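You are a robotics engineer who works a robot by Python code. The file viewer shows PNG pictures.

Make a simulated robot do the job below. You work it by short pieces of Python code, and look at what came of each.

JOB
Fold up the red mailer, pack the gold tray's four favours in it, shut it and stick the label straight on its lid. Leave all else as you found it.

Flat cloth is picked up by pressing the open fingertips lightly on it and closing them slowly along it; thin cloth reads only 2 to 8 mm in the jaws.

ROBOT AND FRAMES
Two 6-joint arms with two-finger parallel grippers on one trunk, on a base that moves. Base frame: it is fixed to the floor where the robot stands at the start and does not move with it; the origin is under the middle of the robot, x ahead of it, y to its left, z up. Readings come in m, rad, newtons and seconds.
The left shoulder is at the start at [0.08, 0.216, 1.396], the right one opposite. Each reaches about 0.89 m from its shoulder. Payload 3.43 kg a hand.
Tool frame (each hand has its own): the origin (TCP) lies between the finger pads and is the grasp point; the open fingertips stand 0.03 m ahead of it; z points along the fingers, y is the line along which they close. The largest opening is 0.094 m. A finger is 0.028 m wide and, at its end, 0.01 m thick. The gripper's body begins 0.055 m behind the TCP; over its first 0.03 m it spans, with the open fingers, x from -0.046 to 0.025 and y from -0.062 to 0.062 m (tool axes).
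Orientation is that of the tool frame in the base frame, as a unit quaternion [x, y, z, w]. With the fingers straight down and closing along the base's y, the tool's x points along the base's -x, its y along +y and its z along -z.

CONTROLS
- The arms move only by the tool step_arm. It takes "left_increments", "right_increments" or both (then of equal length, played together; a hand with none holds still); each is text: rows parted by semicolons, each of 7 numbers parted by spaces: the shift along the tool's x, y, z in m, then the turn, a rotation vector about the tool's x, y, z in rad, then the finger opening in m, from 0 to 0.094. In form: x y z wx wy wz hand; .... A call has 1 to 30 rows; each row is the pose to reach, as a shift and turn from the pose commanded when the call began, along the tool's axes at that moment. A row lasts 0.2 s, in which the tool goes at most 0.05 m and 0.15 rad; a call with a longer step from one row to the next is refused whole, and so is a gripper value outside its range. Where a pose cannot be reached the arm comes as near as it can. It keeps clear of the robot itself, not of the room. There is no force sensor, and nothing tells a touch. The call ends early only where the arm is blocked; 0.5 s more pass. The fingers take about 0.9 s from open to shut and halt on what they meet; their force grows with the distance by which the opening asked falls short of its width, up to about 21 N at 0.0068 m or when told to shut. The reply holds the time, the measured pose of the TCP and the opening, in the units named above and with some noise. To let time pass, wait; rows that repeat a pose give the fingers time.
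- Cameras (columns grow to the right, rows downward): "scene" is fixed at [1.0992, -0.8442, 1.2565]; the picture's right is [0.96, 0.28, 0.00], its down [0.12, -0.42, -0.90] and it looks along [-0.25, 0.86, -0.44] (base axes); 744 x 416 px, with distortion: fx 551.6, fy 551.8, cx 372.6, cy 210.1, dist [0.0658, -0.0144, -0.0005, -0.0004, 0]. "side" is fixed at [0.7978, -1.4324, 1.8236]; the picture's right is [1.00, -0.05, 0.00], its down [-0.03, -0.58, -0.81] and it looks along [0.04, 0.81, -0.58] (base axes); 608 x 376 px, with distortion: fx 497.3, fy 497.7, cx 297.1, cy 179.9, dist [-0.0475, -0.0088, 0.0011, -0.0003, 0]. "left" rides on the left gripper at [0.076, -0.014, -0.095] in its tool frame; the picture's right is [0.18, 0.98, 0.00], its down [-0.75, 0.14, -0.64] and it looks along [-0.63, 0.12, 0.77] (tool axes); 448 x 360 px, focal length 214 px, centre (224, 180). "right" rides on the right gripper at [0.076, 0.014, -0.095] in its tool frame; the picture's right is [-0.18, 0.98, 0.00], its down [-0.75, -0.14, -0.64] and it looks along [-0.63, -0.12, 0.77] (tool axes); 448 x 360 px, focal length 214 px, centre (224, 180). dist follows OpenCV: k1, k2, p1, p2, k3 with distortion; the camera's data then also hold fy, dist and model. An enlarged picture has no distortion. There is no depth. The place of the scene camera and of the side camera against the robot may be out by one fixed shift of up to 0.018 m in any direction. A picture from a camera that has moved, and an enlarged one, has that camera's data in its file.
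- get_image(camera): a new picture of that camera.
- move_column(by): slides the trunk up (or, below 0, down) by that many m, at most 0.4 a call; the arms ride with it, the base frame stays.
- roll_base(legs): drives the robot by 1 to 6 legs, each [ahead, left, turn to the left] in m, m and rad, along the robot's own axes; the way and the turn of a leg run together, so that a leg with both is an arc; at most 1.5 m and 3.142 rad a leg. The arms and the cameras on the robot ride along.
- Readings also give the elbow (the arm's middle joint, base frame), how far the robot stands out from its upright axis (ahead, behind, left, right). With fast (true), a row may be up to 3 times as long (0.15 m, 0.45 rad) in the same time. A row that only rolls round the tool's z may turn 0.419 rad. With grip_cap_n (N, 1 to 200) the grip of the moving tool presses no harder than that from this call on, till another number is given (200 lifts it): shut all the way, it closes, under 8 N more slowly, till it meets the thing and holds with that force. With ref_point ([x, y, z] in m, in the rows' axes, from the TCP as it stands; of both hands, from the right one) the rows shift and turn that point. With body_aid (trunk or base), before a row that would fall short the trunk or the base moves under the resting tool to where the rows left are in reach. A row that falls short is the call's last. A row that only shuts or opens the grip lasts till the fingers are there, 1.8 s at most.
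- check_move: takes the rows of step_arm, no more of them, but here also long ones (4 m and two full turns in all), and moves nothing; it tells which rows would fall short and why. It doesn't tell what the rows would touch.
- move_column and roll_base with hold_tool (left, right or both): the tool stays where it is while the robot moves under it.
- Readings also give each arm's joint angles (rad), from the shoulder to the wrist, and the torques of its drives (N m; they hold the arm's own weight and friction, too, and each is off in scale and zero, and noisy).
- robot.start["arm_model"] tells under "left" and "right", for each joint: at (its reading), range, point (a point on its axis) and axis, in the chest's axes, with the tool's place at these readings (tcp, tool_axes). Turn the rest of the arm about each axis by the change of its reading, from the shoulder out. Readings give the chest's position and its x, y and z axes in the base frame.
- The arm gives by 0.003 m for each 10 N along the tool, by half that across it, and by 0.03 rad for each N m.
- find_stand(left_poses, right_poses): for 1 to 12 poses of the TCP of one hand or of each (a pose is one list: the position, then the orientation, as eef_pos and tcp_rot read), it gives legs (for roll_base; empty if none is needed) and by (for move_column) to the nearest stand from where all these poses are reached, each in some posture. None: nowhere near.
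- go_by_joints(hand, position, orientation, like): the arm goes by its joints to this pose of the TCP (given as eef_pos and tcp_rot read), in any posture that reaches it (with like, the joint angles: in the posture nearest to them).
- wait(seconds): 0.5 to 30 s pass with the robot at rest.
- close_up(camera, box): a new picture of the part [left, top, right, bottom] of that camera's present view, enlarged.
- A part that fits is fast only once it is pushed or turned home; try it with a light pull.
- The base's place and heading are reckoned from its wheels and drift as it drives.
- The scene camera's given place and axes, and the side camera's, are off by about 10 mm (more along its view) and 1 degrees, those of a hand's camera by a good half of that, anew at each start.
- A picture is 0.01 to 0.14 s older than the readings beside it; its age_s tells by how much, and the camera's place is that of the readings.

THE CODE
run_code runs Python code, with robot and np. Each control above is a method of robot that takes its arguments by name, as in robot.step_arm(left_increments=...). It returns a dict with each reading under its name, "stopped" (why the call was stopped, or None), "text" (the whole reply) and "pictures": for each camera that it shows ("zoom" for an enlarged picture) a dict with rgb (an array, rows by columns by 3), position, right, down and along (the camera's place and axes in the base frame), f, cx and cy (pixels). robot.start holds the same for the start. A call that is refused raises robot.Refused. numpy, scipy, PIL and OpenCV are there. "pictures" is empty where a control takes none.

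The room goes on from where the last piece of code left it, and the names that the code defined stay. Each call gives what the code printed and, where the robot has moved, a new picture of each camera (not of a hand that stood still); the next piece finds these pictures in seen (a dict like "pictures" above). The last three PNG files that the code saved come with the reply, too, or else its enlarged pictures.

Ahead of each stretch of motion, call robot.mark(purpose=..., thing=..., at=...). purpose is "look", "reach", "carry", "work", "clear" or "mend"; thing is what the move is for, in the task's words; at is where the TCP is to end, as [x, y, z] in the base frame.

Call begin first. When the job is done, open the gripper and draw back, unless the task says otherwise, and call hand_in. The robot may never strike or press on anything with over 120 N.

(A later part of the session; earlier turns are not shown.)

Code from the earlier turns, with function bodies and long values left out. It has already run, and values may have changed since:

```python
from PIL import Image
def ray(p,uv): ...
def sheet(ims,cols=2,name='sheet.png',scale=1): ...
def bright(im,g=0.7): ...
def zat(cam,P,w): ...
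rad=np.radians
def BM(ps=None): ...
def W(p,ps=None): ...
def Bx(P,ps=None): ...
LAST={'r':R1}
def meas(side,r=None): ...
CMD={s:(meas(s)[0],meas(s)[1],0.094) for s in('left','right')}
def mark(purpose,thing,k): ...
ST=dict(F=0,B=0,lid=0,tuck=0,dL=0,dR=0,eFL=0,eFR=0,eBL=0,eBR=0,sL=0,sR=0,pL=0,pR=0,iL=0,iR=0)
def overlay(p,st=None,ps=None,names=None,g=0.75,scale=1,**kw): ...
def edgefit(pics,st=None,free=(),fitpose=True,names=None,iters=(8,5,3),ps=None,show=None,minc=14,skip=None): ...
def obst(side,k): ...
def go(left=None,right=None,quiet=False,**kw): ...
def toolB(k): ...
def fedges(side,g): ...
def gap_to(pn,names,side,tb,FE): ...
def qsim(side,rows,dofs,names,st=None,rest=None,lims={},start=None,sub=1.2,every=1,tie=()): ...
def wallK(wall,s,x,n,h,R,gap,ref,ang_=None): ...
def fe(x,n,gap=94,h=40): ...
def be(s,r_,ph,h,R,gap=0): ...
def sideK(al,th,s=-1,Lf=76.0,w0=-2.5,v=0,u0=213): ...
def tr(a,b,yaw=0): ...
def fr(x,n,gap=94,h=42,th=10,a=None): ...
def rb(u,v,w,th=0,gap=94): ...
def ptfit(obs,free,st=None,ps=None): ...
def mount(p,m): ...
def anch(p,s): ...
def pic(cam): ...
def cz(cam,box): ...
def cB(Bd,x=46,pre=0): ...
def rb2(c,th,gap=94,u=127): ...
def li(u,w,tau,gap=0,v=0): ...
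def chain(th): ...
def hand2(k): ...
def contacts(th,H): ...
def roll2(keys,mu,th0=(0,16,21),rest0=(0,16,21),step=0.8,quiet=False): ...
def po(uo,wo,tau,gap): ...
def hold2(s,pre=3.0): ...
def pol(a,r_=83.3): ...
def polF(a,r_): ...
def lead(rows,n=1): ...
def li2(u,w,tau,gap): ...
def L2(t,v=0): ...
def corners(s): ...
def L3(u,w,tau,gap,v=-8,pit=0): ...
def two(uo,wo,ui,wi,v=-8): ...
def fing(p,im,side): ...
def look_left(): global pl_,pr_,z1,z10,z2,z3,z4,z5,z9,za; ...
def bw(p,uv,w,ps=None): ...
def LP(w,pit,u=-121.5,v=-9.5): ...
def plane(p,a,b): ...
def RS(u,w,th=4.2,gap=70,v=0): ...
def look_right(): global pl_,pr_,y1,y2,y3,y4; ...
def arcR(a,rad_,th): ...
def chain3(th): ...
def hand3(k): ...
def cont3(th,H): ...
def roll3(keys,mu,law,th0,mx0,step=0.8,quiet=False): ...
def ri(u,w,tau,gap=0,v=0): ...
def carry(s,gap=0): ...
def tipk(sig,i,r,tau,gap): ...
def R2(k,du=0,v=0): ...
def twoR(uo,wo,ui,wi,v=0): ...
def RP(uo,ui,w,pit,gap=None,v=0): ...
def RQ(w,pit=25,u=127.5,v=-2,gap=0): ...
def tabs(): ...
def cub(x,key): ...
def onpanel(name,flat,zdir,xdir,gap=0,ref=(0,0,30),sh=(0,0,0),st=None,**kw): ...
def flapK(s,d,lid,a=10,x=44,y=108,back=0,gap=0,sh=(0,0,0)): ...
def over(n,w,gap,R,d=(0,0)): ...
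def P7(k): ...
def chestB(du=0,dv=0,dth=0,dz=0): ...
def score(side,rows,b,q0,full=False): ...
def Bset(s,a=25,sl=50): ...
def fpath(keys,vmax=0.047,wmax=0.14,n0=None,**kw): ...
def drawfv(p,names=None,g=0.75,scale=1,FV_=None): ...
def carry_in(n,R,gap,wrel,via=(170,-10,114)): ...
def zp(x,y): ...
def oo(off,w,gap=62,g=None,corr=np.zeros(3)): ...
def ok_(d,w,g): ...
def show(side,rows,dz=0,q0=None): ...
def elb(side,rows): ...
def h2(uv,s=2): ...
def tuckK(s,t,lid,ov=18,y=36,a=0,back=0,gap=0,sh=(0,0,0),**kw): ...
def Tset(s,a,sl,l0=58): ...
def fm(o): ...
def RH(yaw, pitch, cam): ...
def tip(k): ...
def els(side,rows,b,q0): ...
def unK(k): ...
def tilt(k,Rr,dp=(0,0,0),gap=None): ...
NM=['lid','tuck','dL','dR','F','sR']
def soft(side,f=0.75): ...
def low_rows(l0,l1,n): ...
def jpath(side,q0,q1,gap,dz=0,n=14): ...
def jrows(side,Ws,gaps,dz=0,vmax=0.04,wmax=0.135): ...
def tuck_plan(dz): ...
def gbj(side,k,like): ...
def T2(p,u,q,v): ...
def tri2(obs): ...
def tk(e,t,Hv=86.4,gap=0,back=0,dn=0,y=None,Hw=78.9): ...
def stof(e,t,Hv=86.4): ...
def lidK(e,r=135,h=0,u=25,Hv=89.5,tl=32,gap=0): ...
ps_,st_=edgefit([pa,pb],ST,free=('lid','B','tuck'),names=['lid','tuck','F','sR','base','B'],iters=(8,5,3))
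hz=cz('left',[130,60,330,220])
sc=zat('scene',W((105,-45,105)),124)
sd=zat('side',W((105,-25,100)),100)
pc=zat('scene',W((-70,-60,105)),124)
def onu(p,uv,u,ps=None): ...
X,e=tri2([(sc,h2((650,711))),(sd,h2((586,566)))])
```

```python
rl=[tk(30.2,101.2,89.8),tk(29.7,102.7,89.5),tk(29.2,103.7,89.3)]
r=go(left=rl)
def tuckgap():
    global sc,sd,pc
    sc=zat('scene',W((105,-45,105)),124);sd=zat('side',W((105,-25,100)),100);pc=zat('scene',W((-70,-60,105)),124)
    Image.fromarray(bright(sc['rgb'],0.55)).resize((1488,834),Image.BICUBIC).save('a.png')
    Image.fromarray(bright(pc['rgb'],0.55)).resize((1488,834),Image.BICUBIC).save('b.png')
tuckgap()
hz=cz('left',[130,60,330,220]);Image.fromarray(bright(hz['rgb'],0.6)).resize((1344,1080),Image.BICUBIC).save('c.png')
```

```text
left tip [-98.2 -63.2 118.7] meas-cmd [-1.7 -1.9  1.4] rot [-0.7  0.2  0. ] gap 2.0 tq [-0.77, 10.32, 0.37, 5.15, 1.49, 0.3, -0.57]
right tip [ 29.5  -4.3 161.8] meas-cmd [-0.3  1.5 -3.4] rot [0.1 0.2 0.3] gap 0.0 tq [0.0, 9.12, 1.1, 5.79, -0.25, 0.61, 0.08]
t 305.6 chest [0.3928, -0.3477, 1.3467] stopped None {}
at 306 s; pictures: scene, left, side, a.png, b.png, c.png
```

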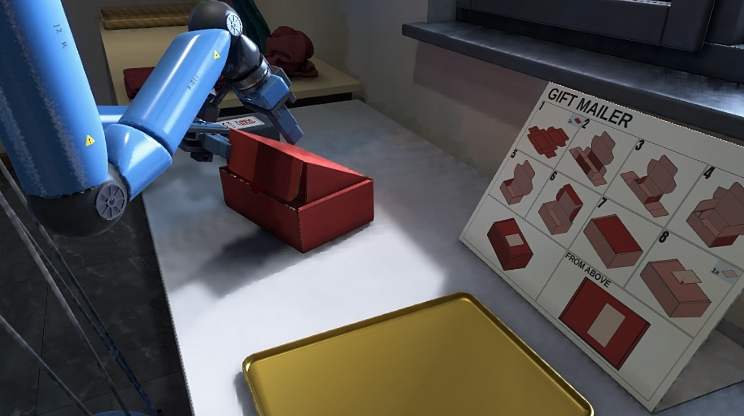

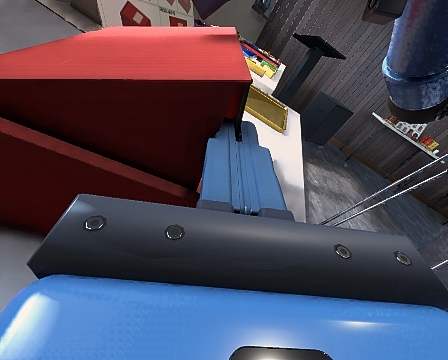

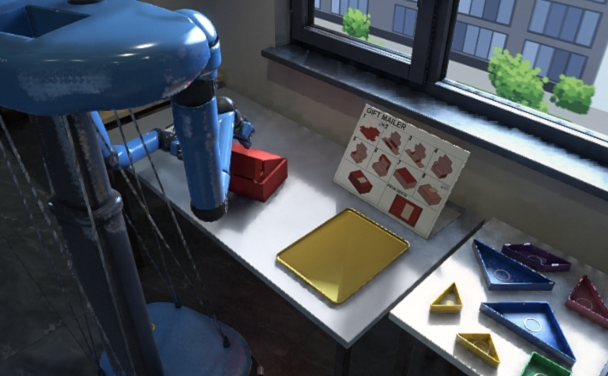

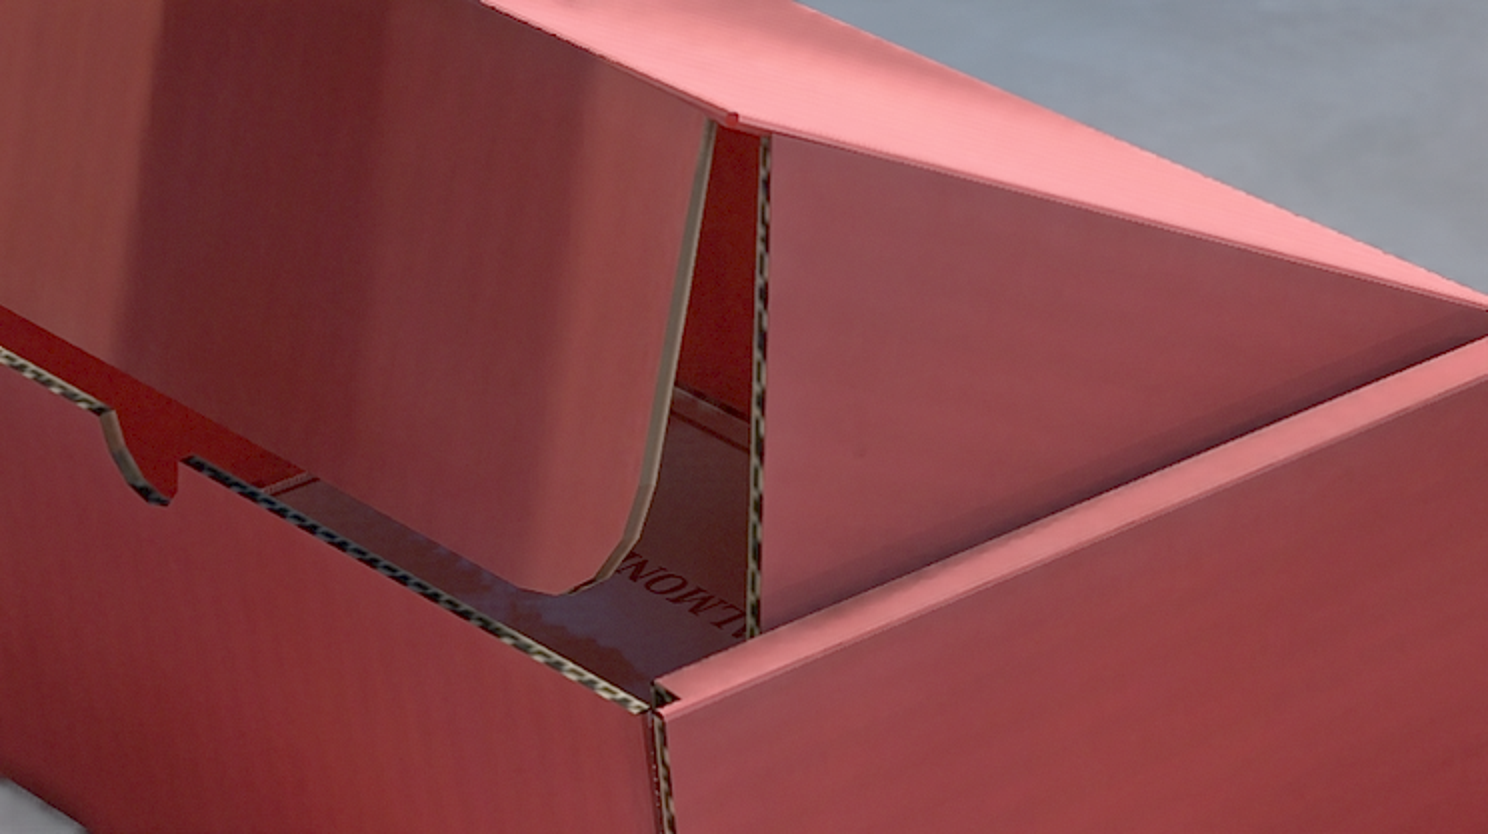

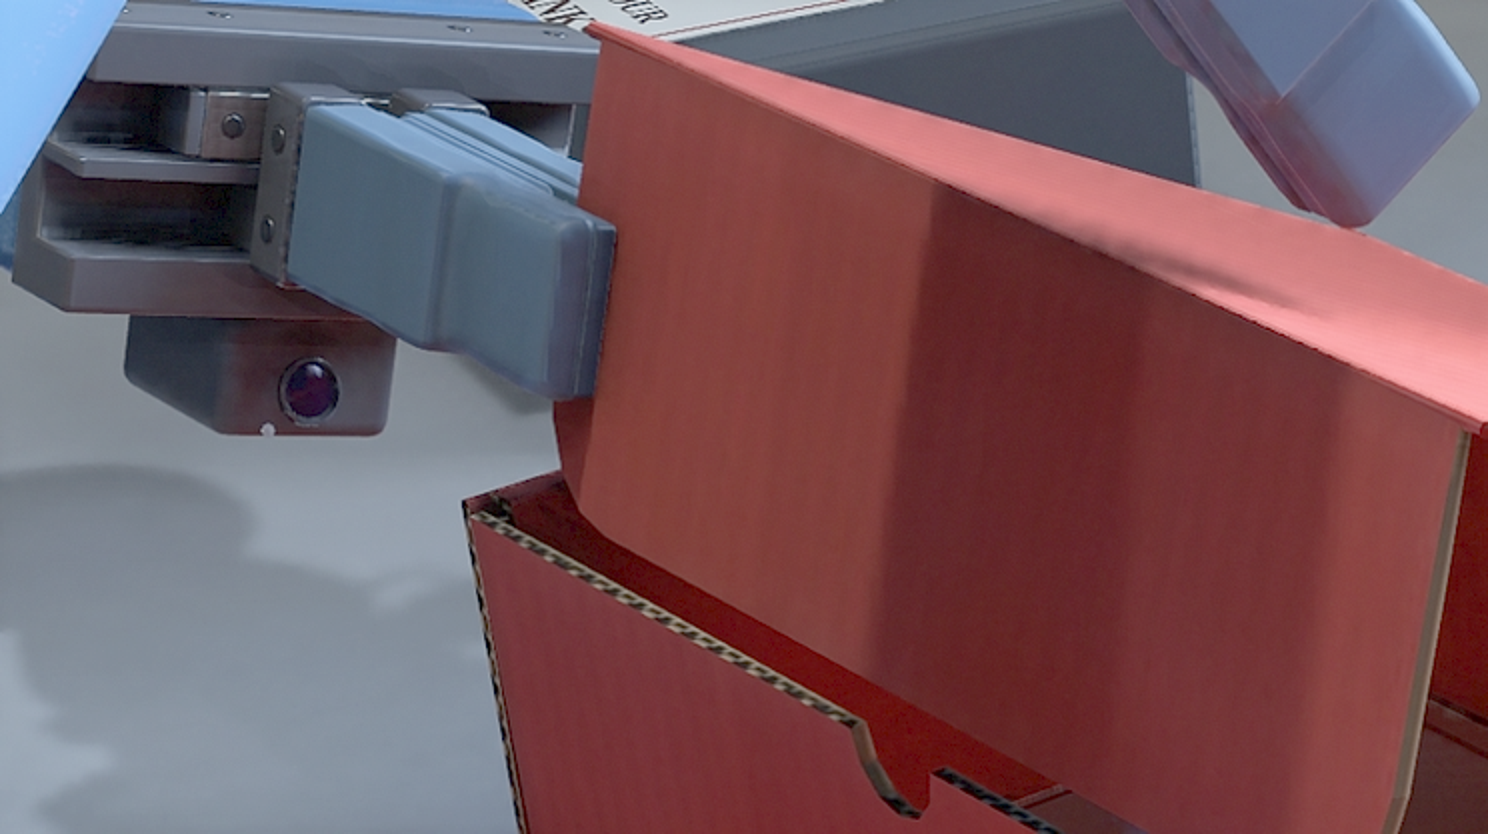

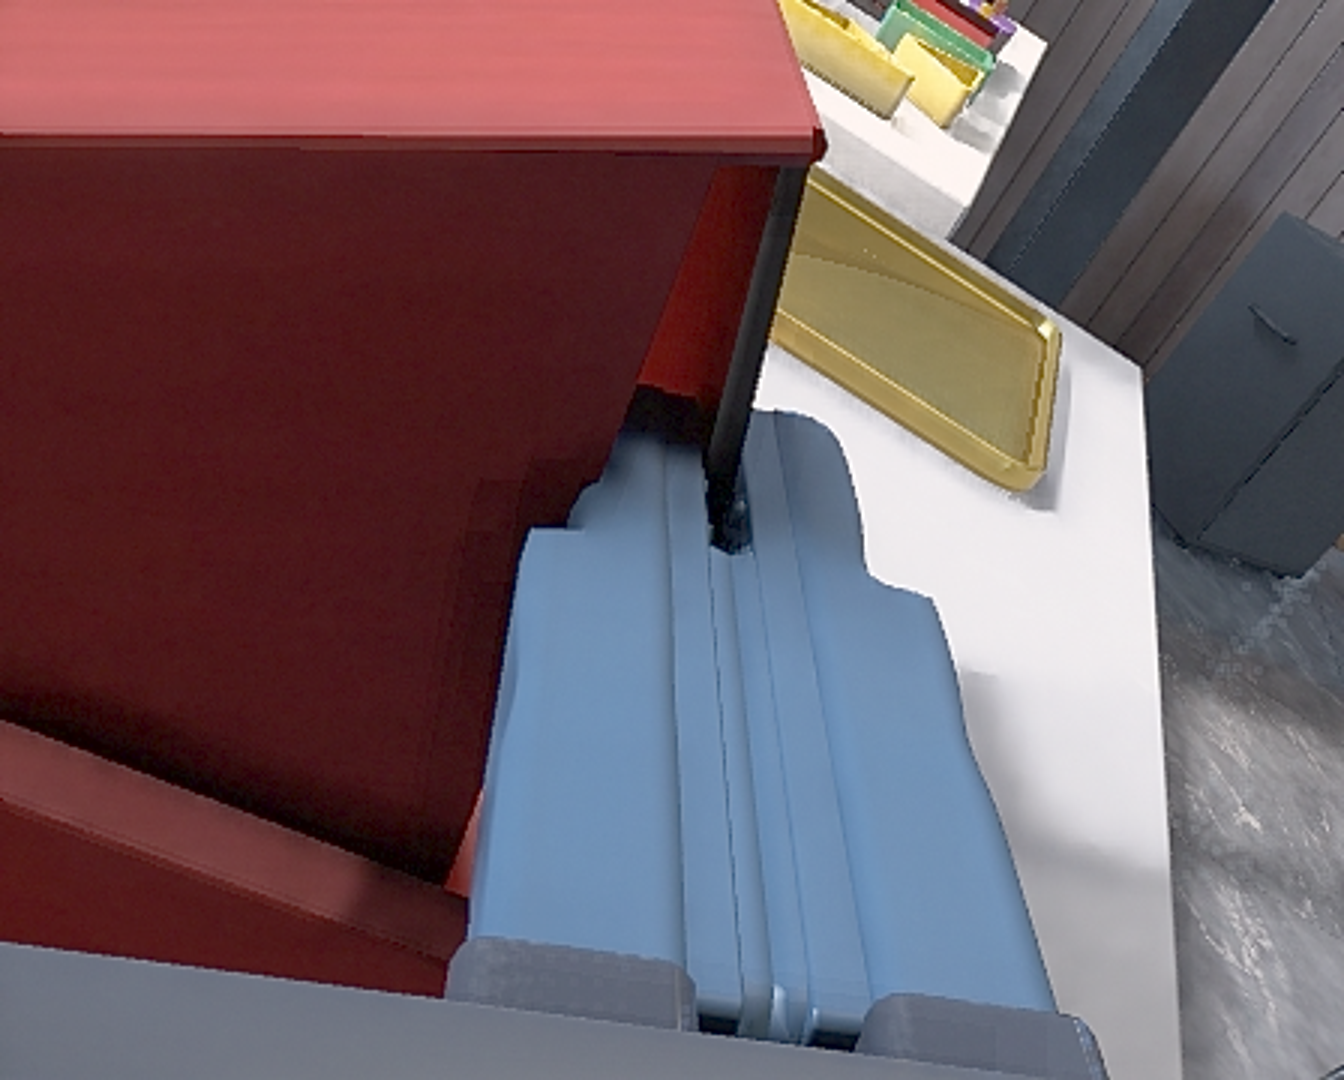

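```python
o={}
for nm,p,uv,u in(('crease',sc,(733,119),117),('crease L',pc,(590,29),-118.2),('tuck top',sc,(712,125),113.5),('tuck low',sc,(647,488),113.5),('F top',sc,(645,709),125.7),('F top L',pc,(478,516),-125.7),('F notch',sc,(187,461),12),('spine front',sc,(680,706),129),('spine back',sc,(1480,377),129)):
    o[nm]=onu(p,h2(uv),u);print(nm,o[nm].round(1))
d=o['tuck low']-o['tuck top'];d/=np.linalg.norm(d);print('angle',np.degrees(np.arctan2(-d[1],-d[2])).round(1),'tip mid',(o['crease']+75*d).round(1))
for p,uv in((sc,(250,440)),(sc,(515,585)),(pc,(620,547))):
    oo=Bx(p['position']).reshape(3);dd=Bx(p['position']+ray(p,h2(uv))[0]).reshape(3)-oo
    print('tip at w=84:',(oo+dd*(84-oo[2])/dd[2]).round(1))
pa=zat('scene',W((60,0,60)),230);Image.fromarray(overlay(pa,st_,ps_,names=['sR','F'],scale=2,g=0.6)).save('a.png')
```

```text
crease [117.  -52.1 155.6]
crease L [-118.2  -51.8  155.2]
tuck top [113.5 -53.1 154. ]
tuck low [113.5 -68.1 104.9]
F top [125.7 -79.5  79.6]
F top L [-125.7  -78.6   78.2]
F notch [ 12.  -79.9  79. ]
spine front [129. -76.  80.]
spine back [129.   71.3  83.1]
angle 17.0 tip mid [117.  -74.   83.9]
tip at w=84: [ 21.8 -74.8  84. ]
tip at w=84: [ 89.2 -74.9  84. ]
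tip at w=84: [-85.7 -75.3  84. ]
at 306 s; pictures: a.png
```

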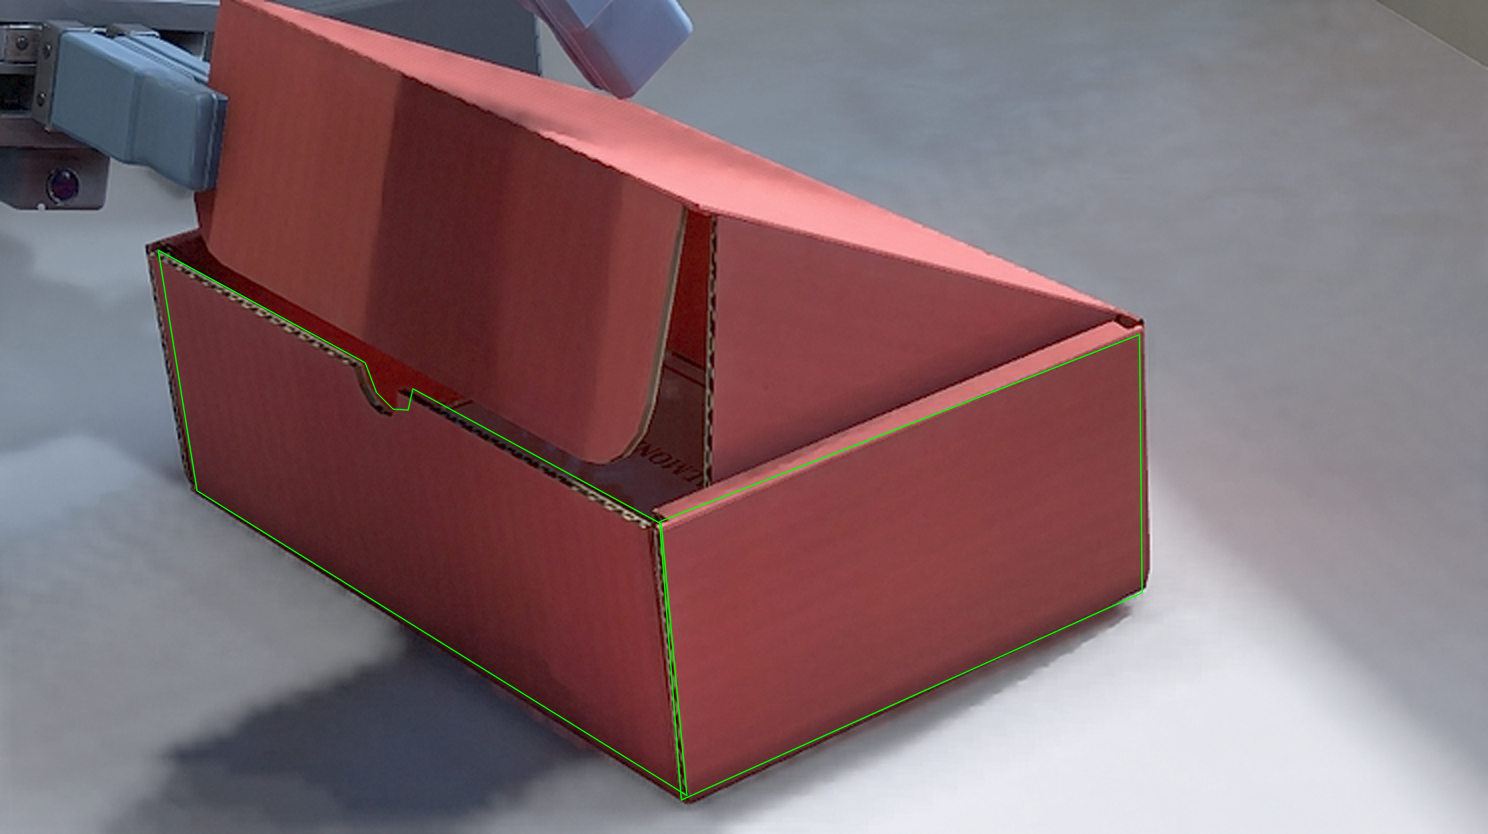

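```python
rN_=LAST['r']
es=[28.2,27.0,25.7,24.6]
rl=[tk(e,103.7,89.3) for e in es]
rr=[lidK(e,h=h,r=132,u=30) for e,h in zip(es,(12,10,8,6))]
r=go(left=rl,right=rr)
tuckgap()
hz=cz('left',[130,60,330,220]);Image.fromarray(bright(hz['rgb'],0.6)).resize((1344,1080),Image.BICUBIC).save('c.png')
```

```text
left tip [-98.5 -66.  104.7] meas-cmd [-2.  -2.  -0.4] rot [-0.6  0.2 -0.2] gap 2.0 tq [-1.05, 9.88, 0.12, 4.67, 1.07, 0.4, -0.61]
right tip [ 29.5 -15.1 144.5] meas-cmd [-0.4  1.9 -2.1] rot [0.1 0.2 0.3] gap 0.0 tq [-0.04, 8.93, 0.84, 6.05, -0.27, 0.6, 0.11]
t 307.0 chest [0.3927, -0.3478, 1.3467] stopped None {}
at 307 s; pictures: scene, right, left, side, a.png, b.png, c.png
```

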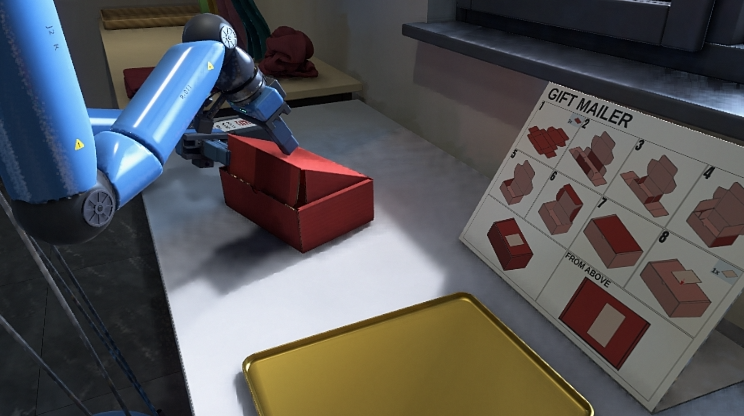

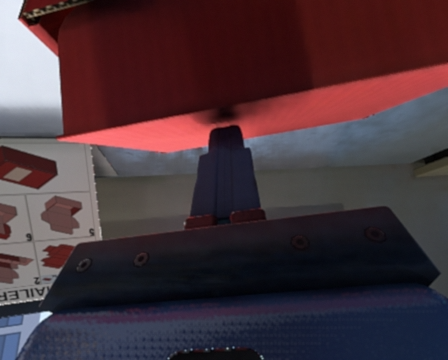

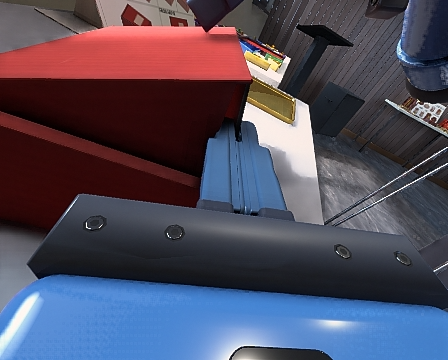

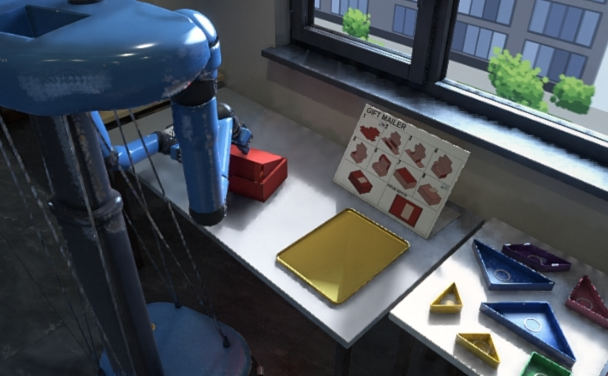

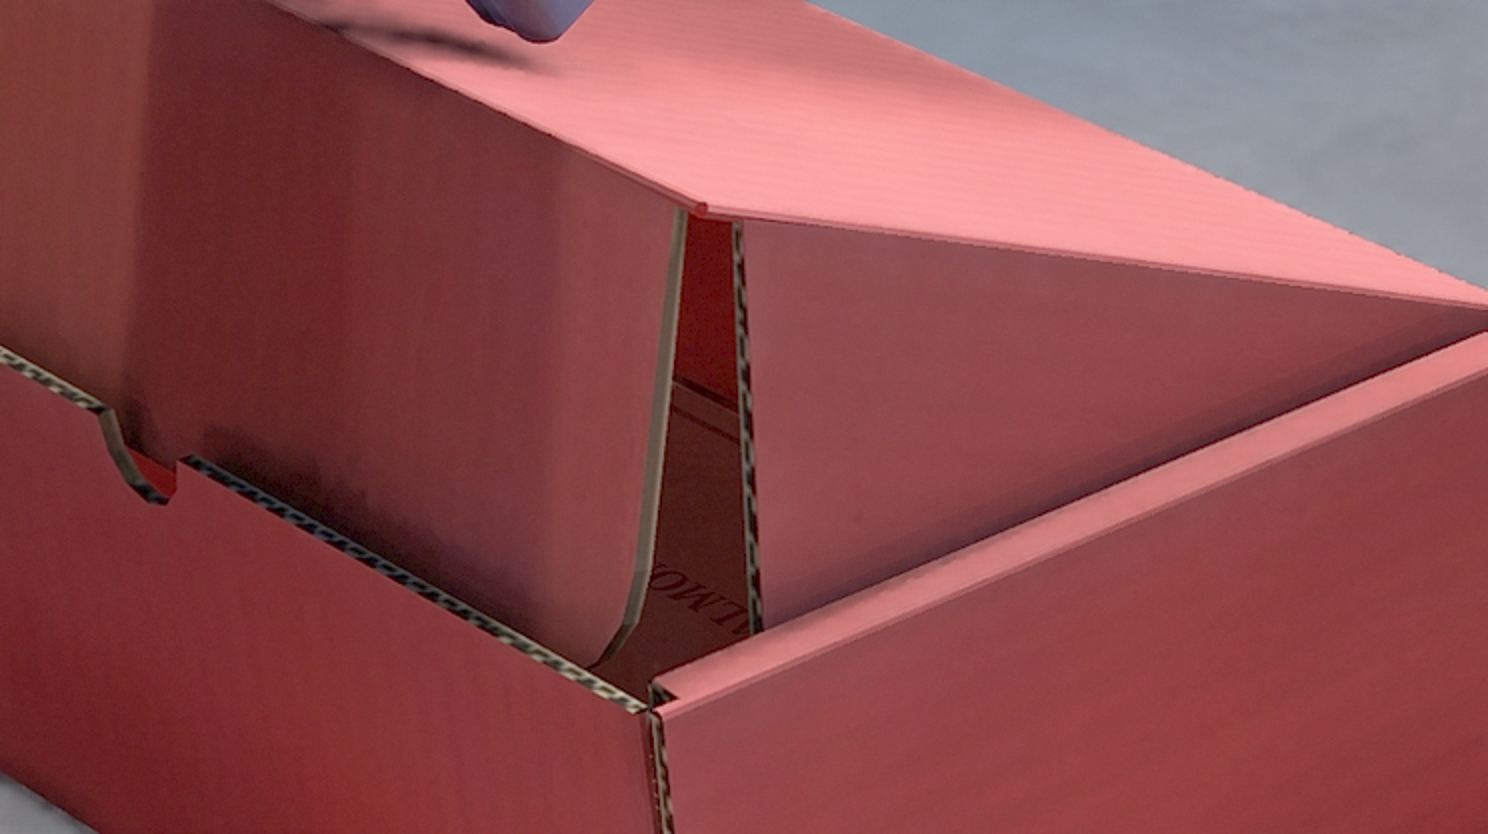

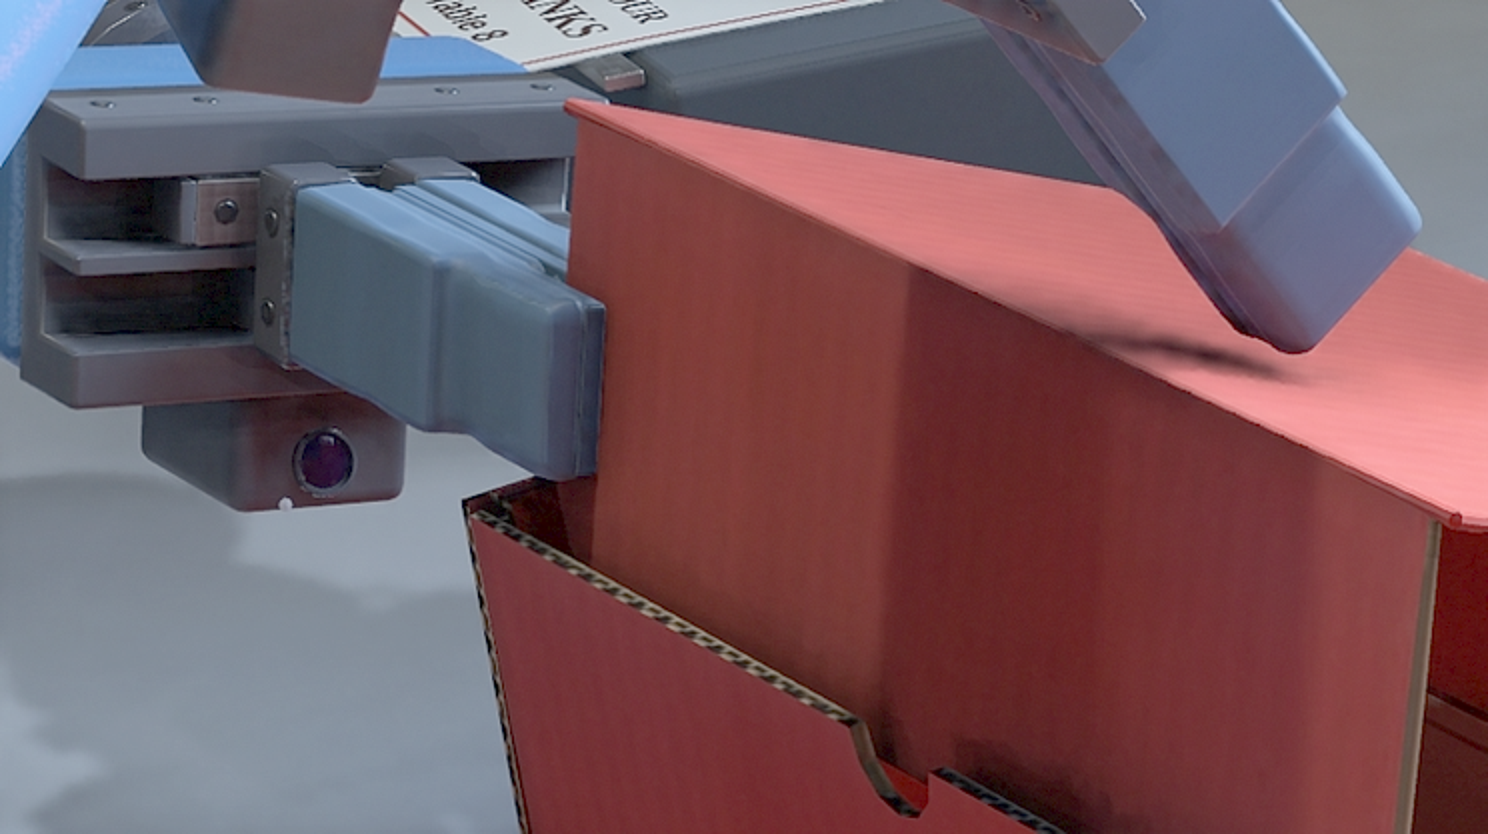

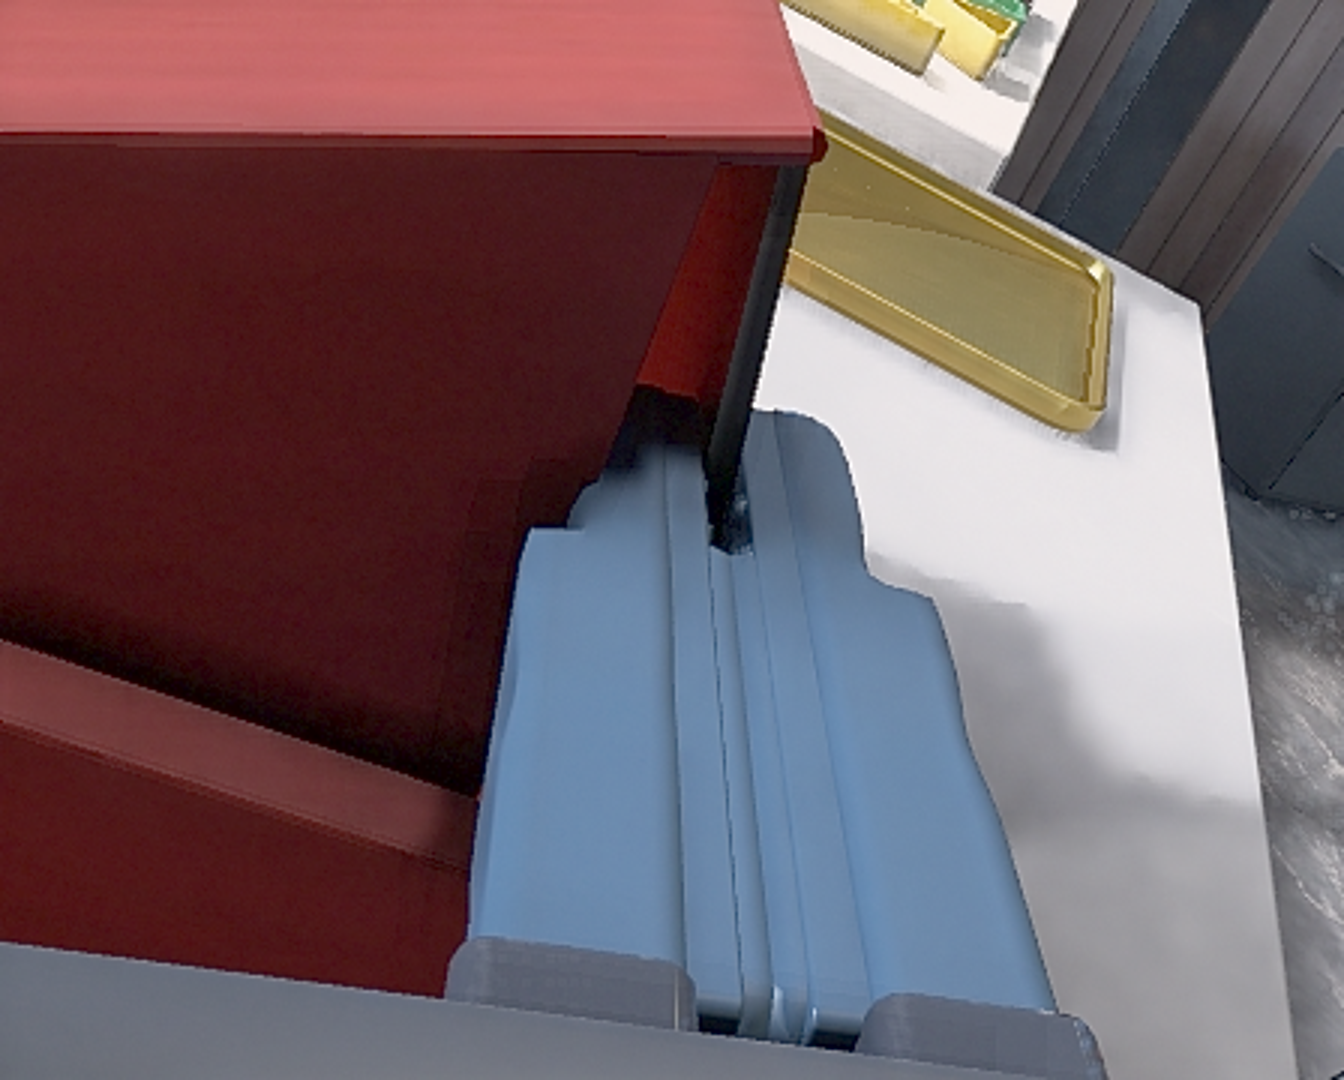

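```python
C=onu(sc,h2((701,208)),117);print('crease',C.round(1),onu(hz,h2((818,145),3),-118.2).round(1))
m=meas('right');cp=Bx(m[0]+m[1]@[0.012,0,0.0295]);H=np.array([88,83.]);d=C[1:]-H;e=np.degrees(np.arctan2(d[1],-d[0]));nn=np.array([np.sin(rad(e)),np.cos(rad(e))])
gap=(cp[1:]-H)@nn-1.5;print('e',e,'corner',cp.round(1),'gap',gap)
cr=CMD['right'];dn=BM()@np.array([0,*nn])/1000
rr=[(cr[0]-dn*x,cr[1],0.0) for x in(0.55*gap,gap,gap+1.2)]
rl=[tk(24.6,102.5,89),tk(24.6,101,88.5),tk(24.6,99.7,88)]
mark('work','lid of the mailer',rr[-1])
r=go(left=rl,right=rr)
ro=[tk(24.6,99.7,88,gap=6.5,dn=1.2),tk(24.6,99.7,88,gap=6.5,dn=1.5),tk(24.6,99.7,88,gap=6.5,dn=1.5,back=10),tk(24.7,99.7,88,gap=6.5,dn=1.5,back=24),tk(25.5,99.7,88,gap=6.5,dn=1.5,back=45)]
mark('clear','tuck flap of the mailer',ro[-1])
go(left=[tk(24.6,99.7,88,gap=6.5,dn=1.5)],quiet=True)
r=go(left=ro[2:])
tuckgap()
hz=pic('left');Image.fromarray(bright(hz['rgb'],0.6)).resize((1344,1080),Image.BICUBIC).save('c.png')
```

```text
crease [117.  -58.3 144.5] [-118.2  -57.3  145.5]
e 22.799071290201415 corner [ 29.5 -25.5 138.5] gap 5.719921966443839
left tip [-97.9 -69.  104.4] meas-cmd [-1.4 -1.1 -1.3] rot [-0.3  0.3  0.1] gap 2.0 tq [-1.15, 10.19, 0.31, 5.72, 1.91, 0.55, -0.32]
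right tip [ 28.2 -17.9 140.8] meas-cmd [-1.6  1.6  0.4] rot [0.4 0.3 0.2] gap 0.0 tq [-0.19, 4.83, 0.96, 4.64, 0.09, -0.09, 0.12]
t 308.6 chest [0.3928, -0.3476, 1.3467] stopped None {}
left tip [-141.7  -71.8  105.4] meas-cmd [-0.2 -2.8 -3.3] rot [ 0.3 -0.   0.1] gap 6.1 tq [-0.8, 9.07, 0.15, 3.84, 0.98, 0.51, -0.25]
right tip [ 29.8 -17.2 139.3] meas-cmd [ 0.   2.3 -1. ] rot [0.2 0.3 0.3] gap 0.0 tq [-0.14, 8.17, 0.74, 5.88, -0.27, 0.6, 0.08]
t 311.2 chest [0.3928, -0.3477, 1.3467] stopped None {}
at 311 s; pictures: scene, right, left, side, a.png, b.png, c.png
```

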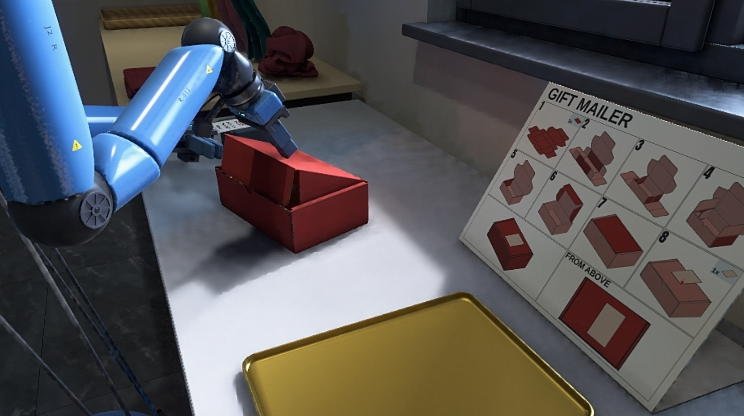

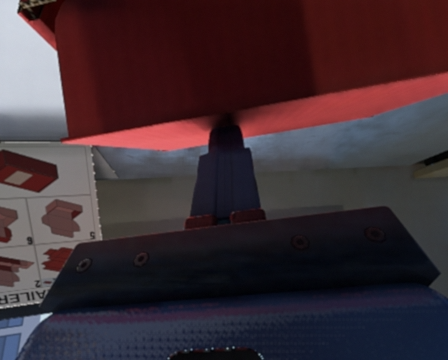

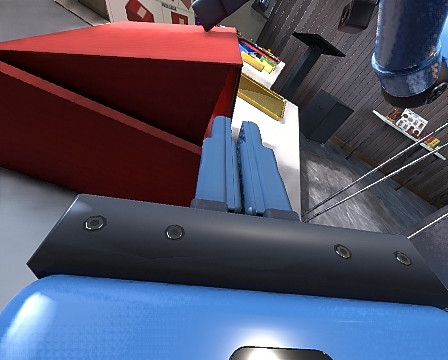

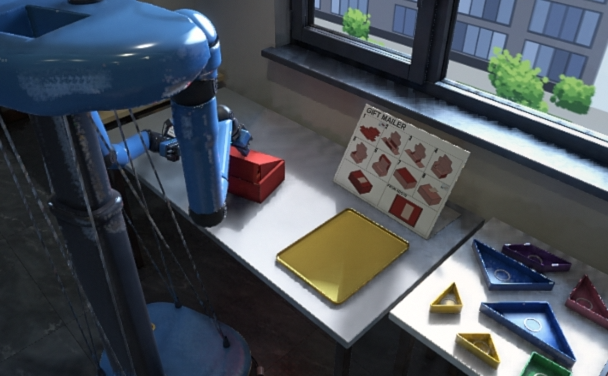

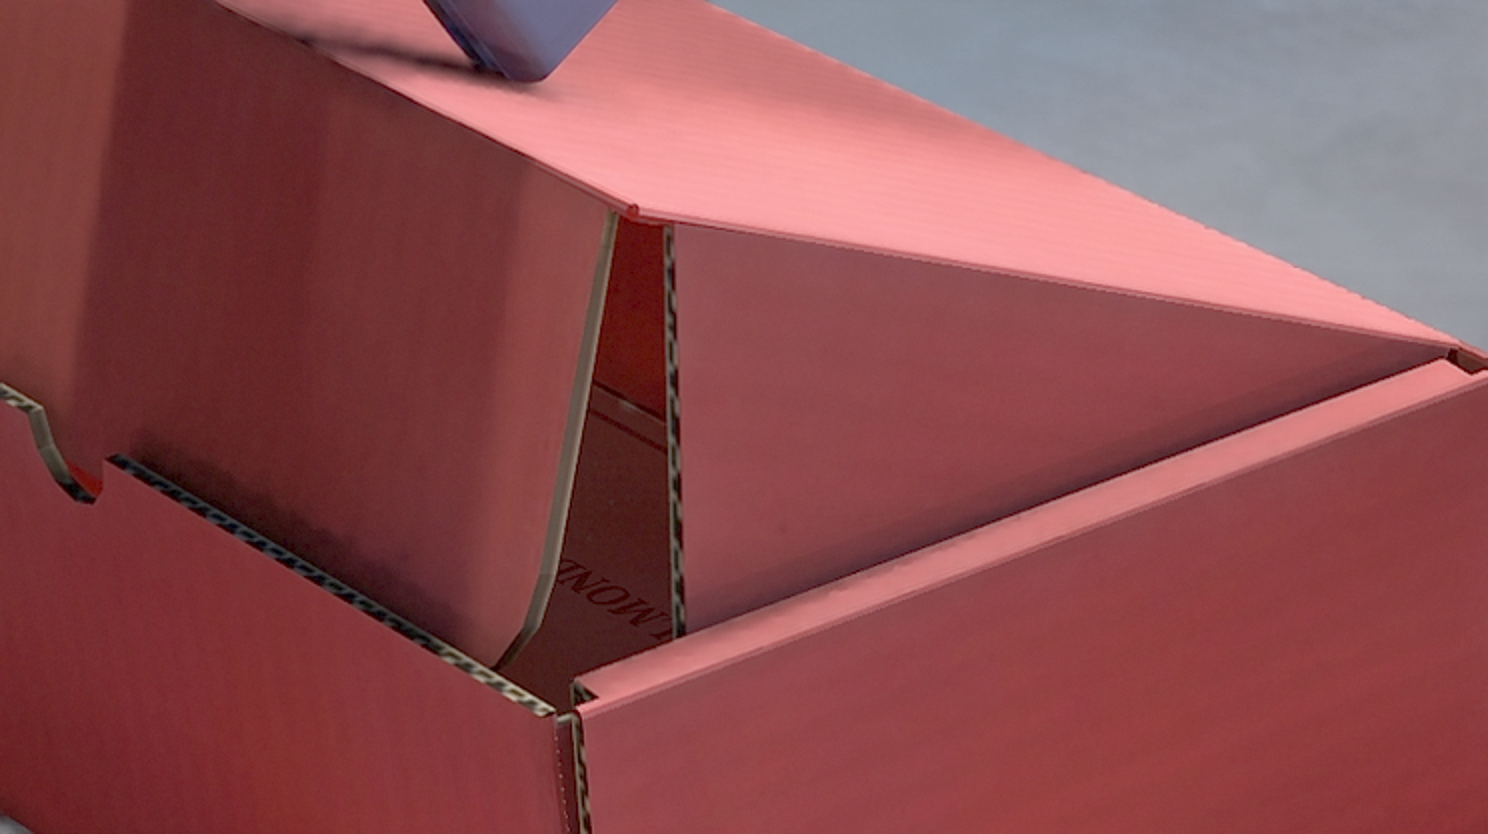

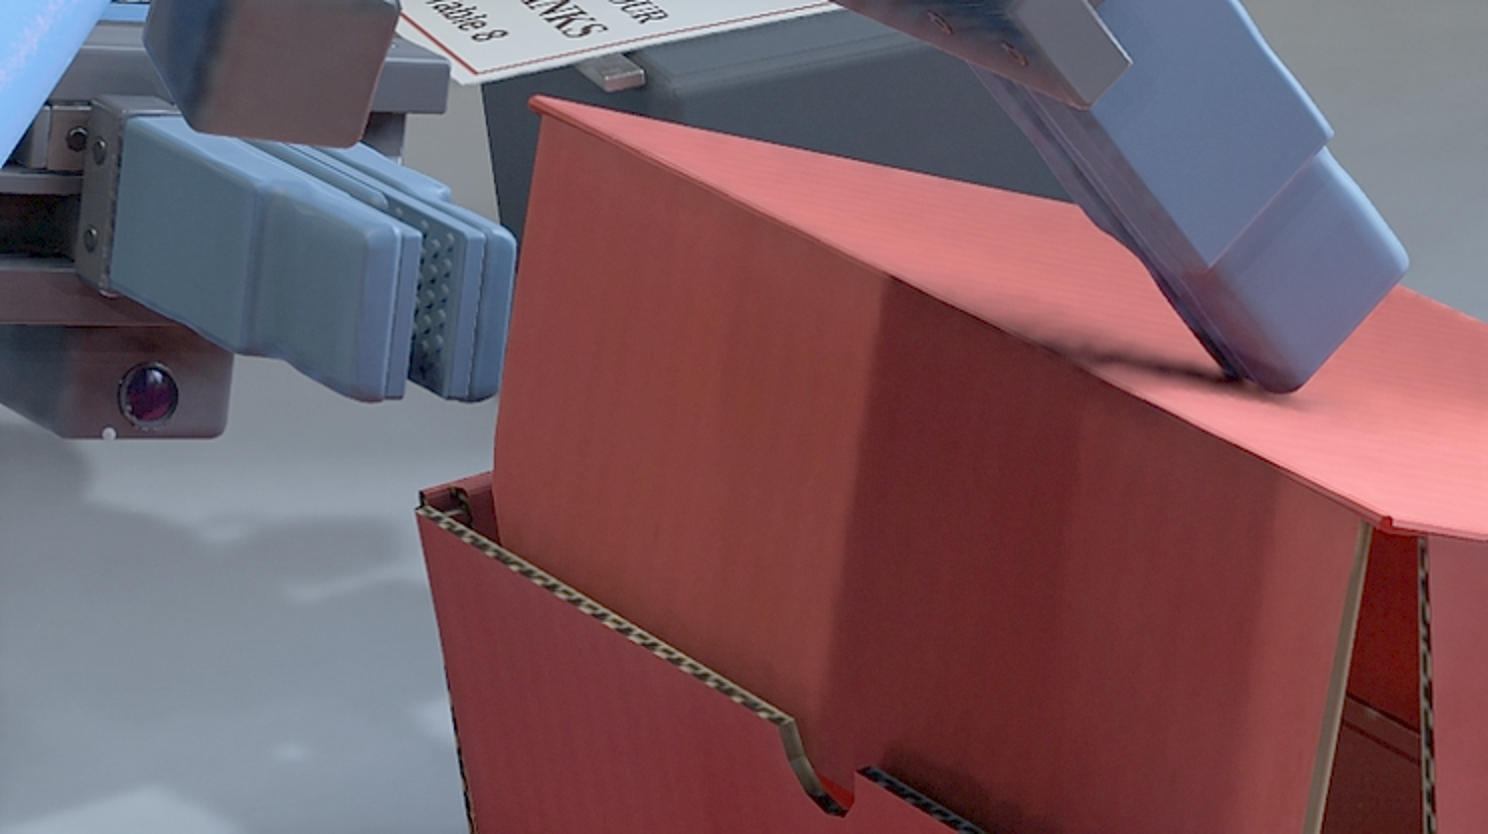

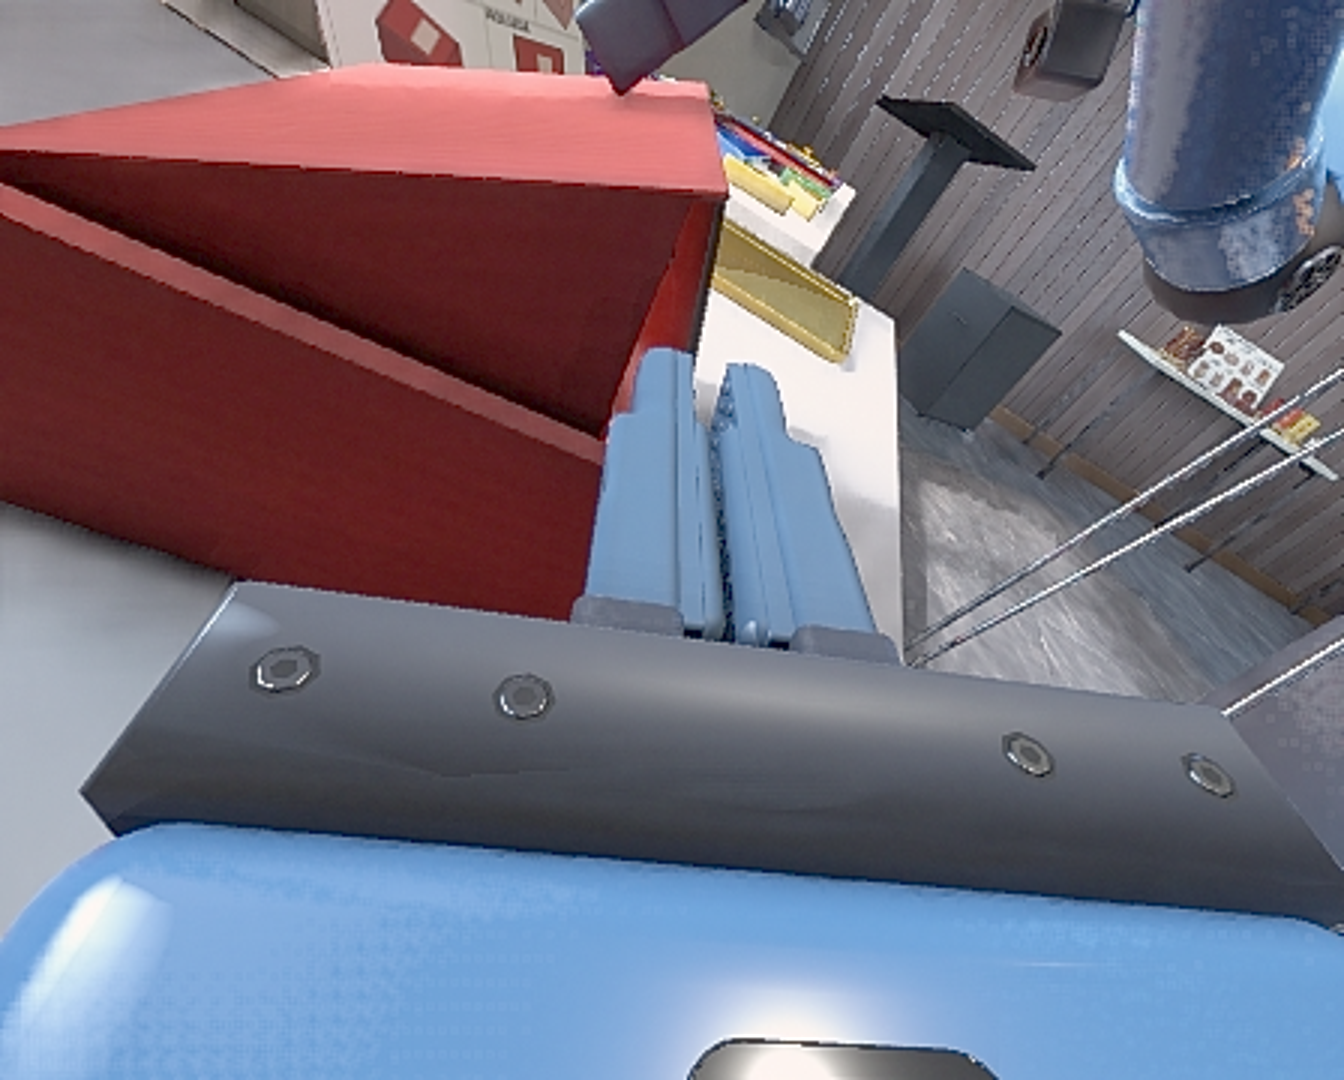

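```python
st=dict(ST,B=87,lid=69,tuck=96,F=88)
ps=ps_.copy();ps[:3]+=BM()@np.array([-8,-4,0])/1000
pa=zat('scene',W((0,0,80)),260);pb=zat('side',W((0,0,80)),180);pl_=pic('left')
ps_,st_=edgefit([pa,pb,pl_],st,free=('lid','B','F'),names=['lid','F','sR','sL','base','B'],iters=(12,8,5,3),ps=ps)
sheet([overlay(pa,st_,ps_,names=NM),overlay(pb,st_,ps_,names=NM)],2,'s.png',scale=1.3)
Image.fromarray(overlay(pl_,st_,ps_,names=['lid','sL','tuck'],scale=2,g=0.6)).save('a.png')
print(onu(sc,h2((633,212)),117,ps_).round(1),onu(pc,h2((533,102)),-118.2,ps_).round(1),onu(sc,h2((548,712)),125.7,ps_).round(1),onu(sc,h2((1453,352)),118,ps_).round(1))
m=meas('right');print(Bx(m[0]+m[1]@[0.012,0,0.0295],ps_).round(1))
```

```text
n [249, 186, 236] med 0.4 shift [-7.2 -0.9  0. ] yaw -1.14 {'lid': np.float64(68.5), 'B': np.float64(87.7), 'F': np.float64(87.8)}
[117.  -60.4 142.9] [-118.2  -60.3  142.9] [125.7 -85.9  79.3] [118.  84.  79.]
[ 37.5 -26.  133.3]
at 311 s; pictures: s.png, a.png
```

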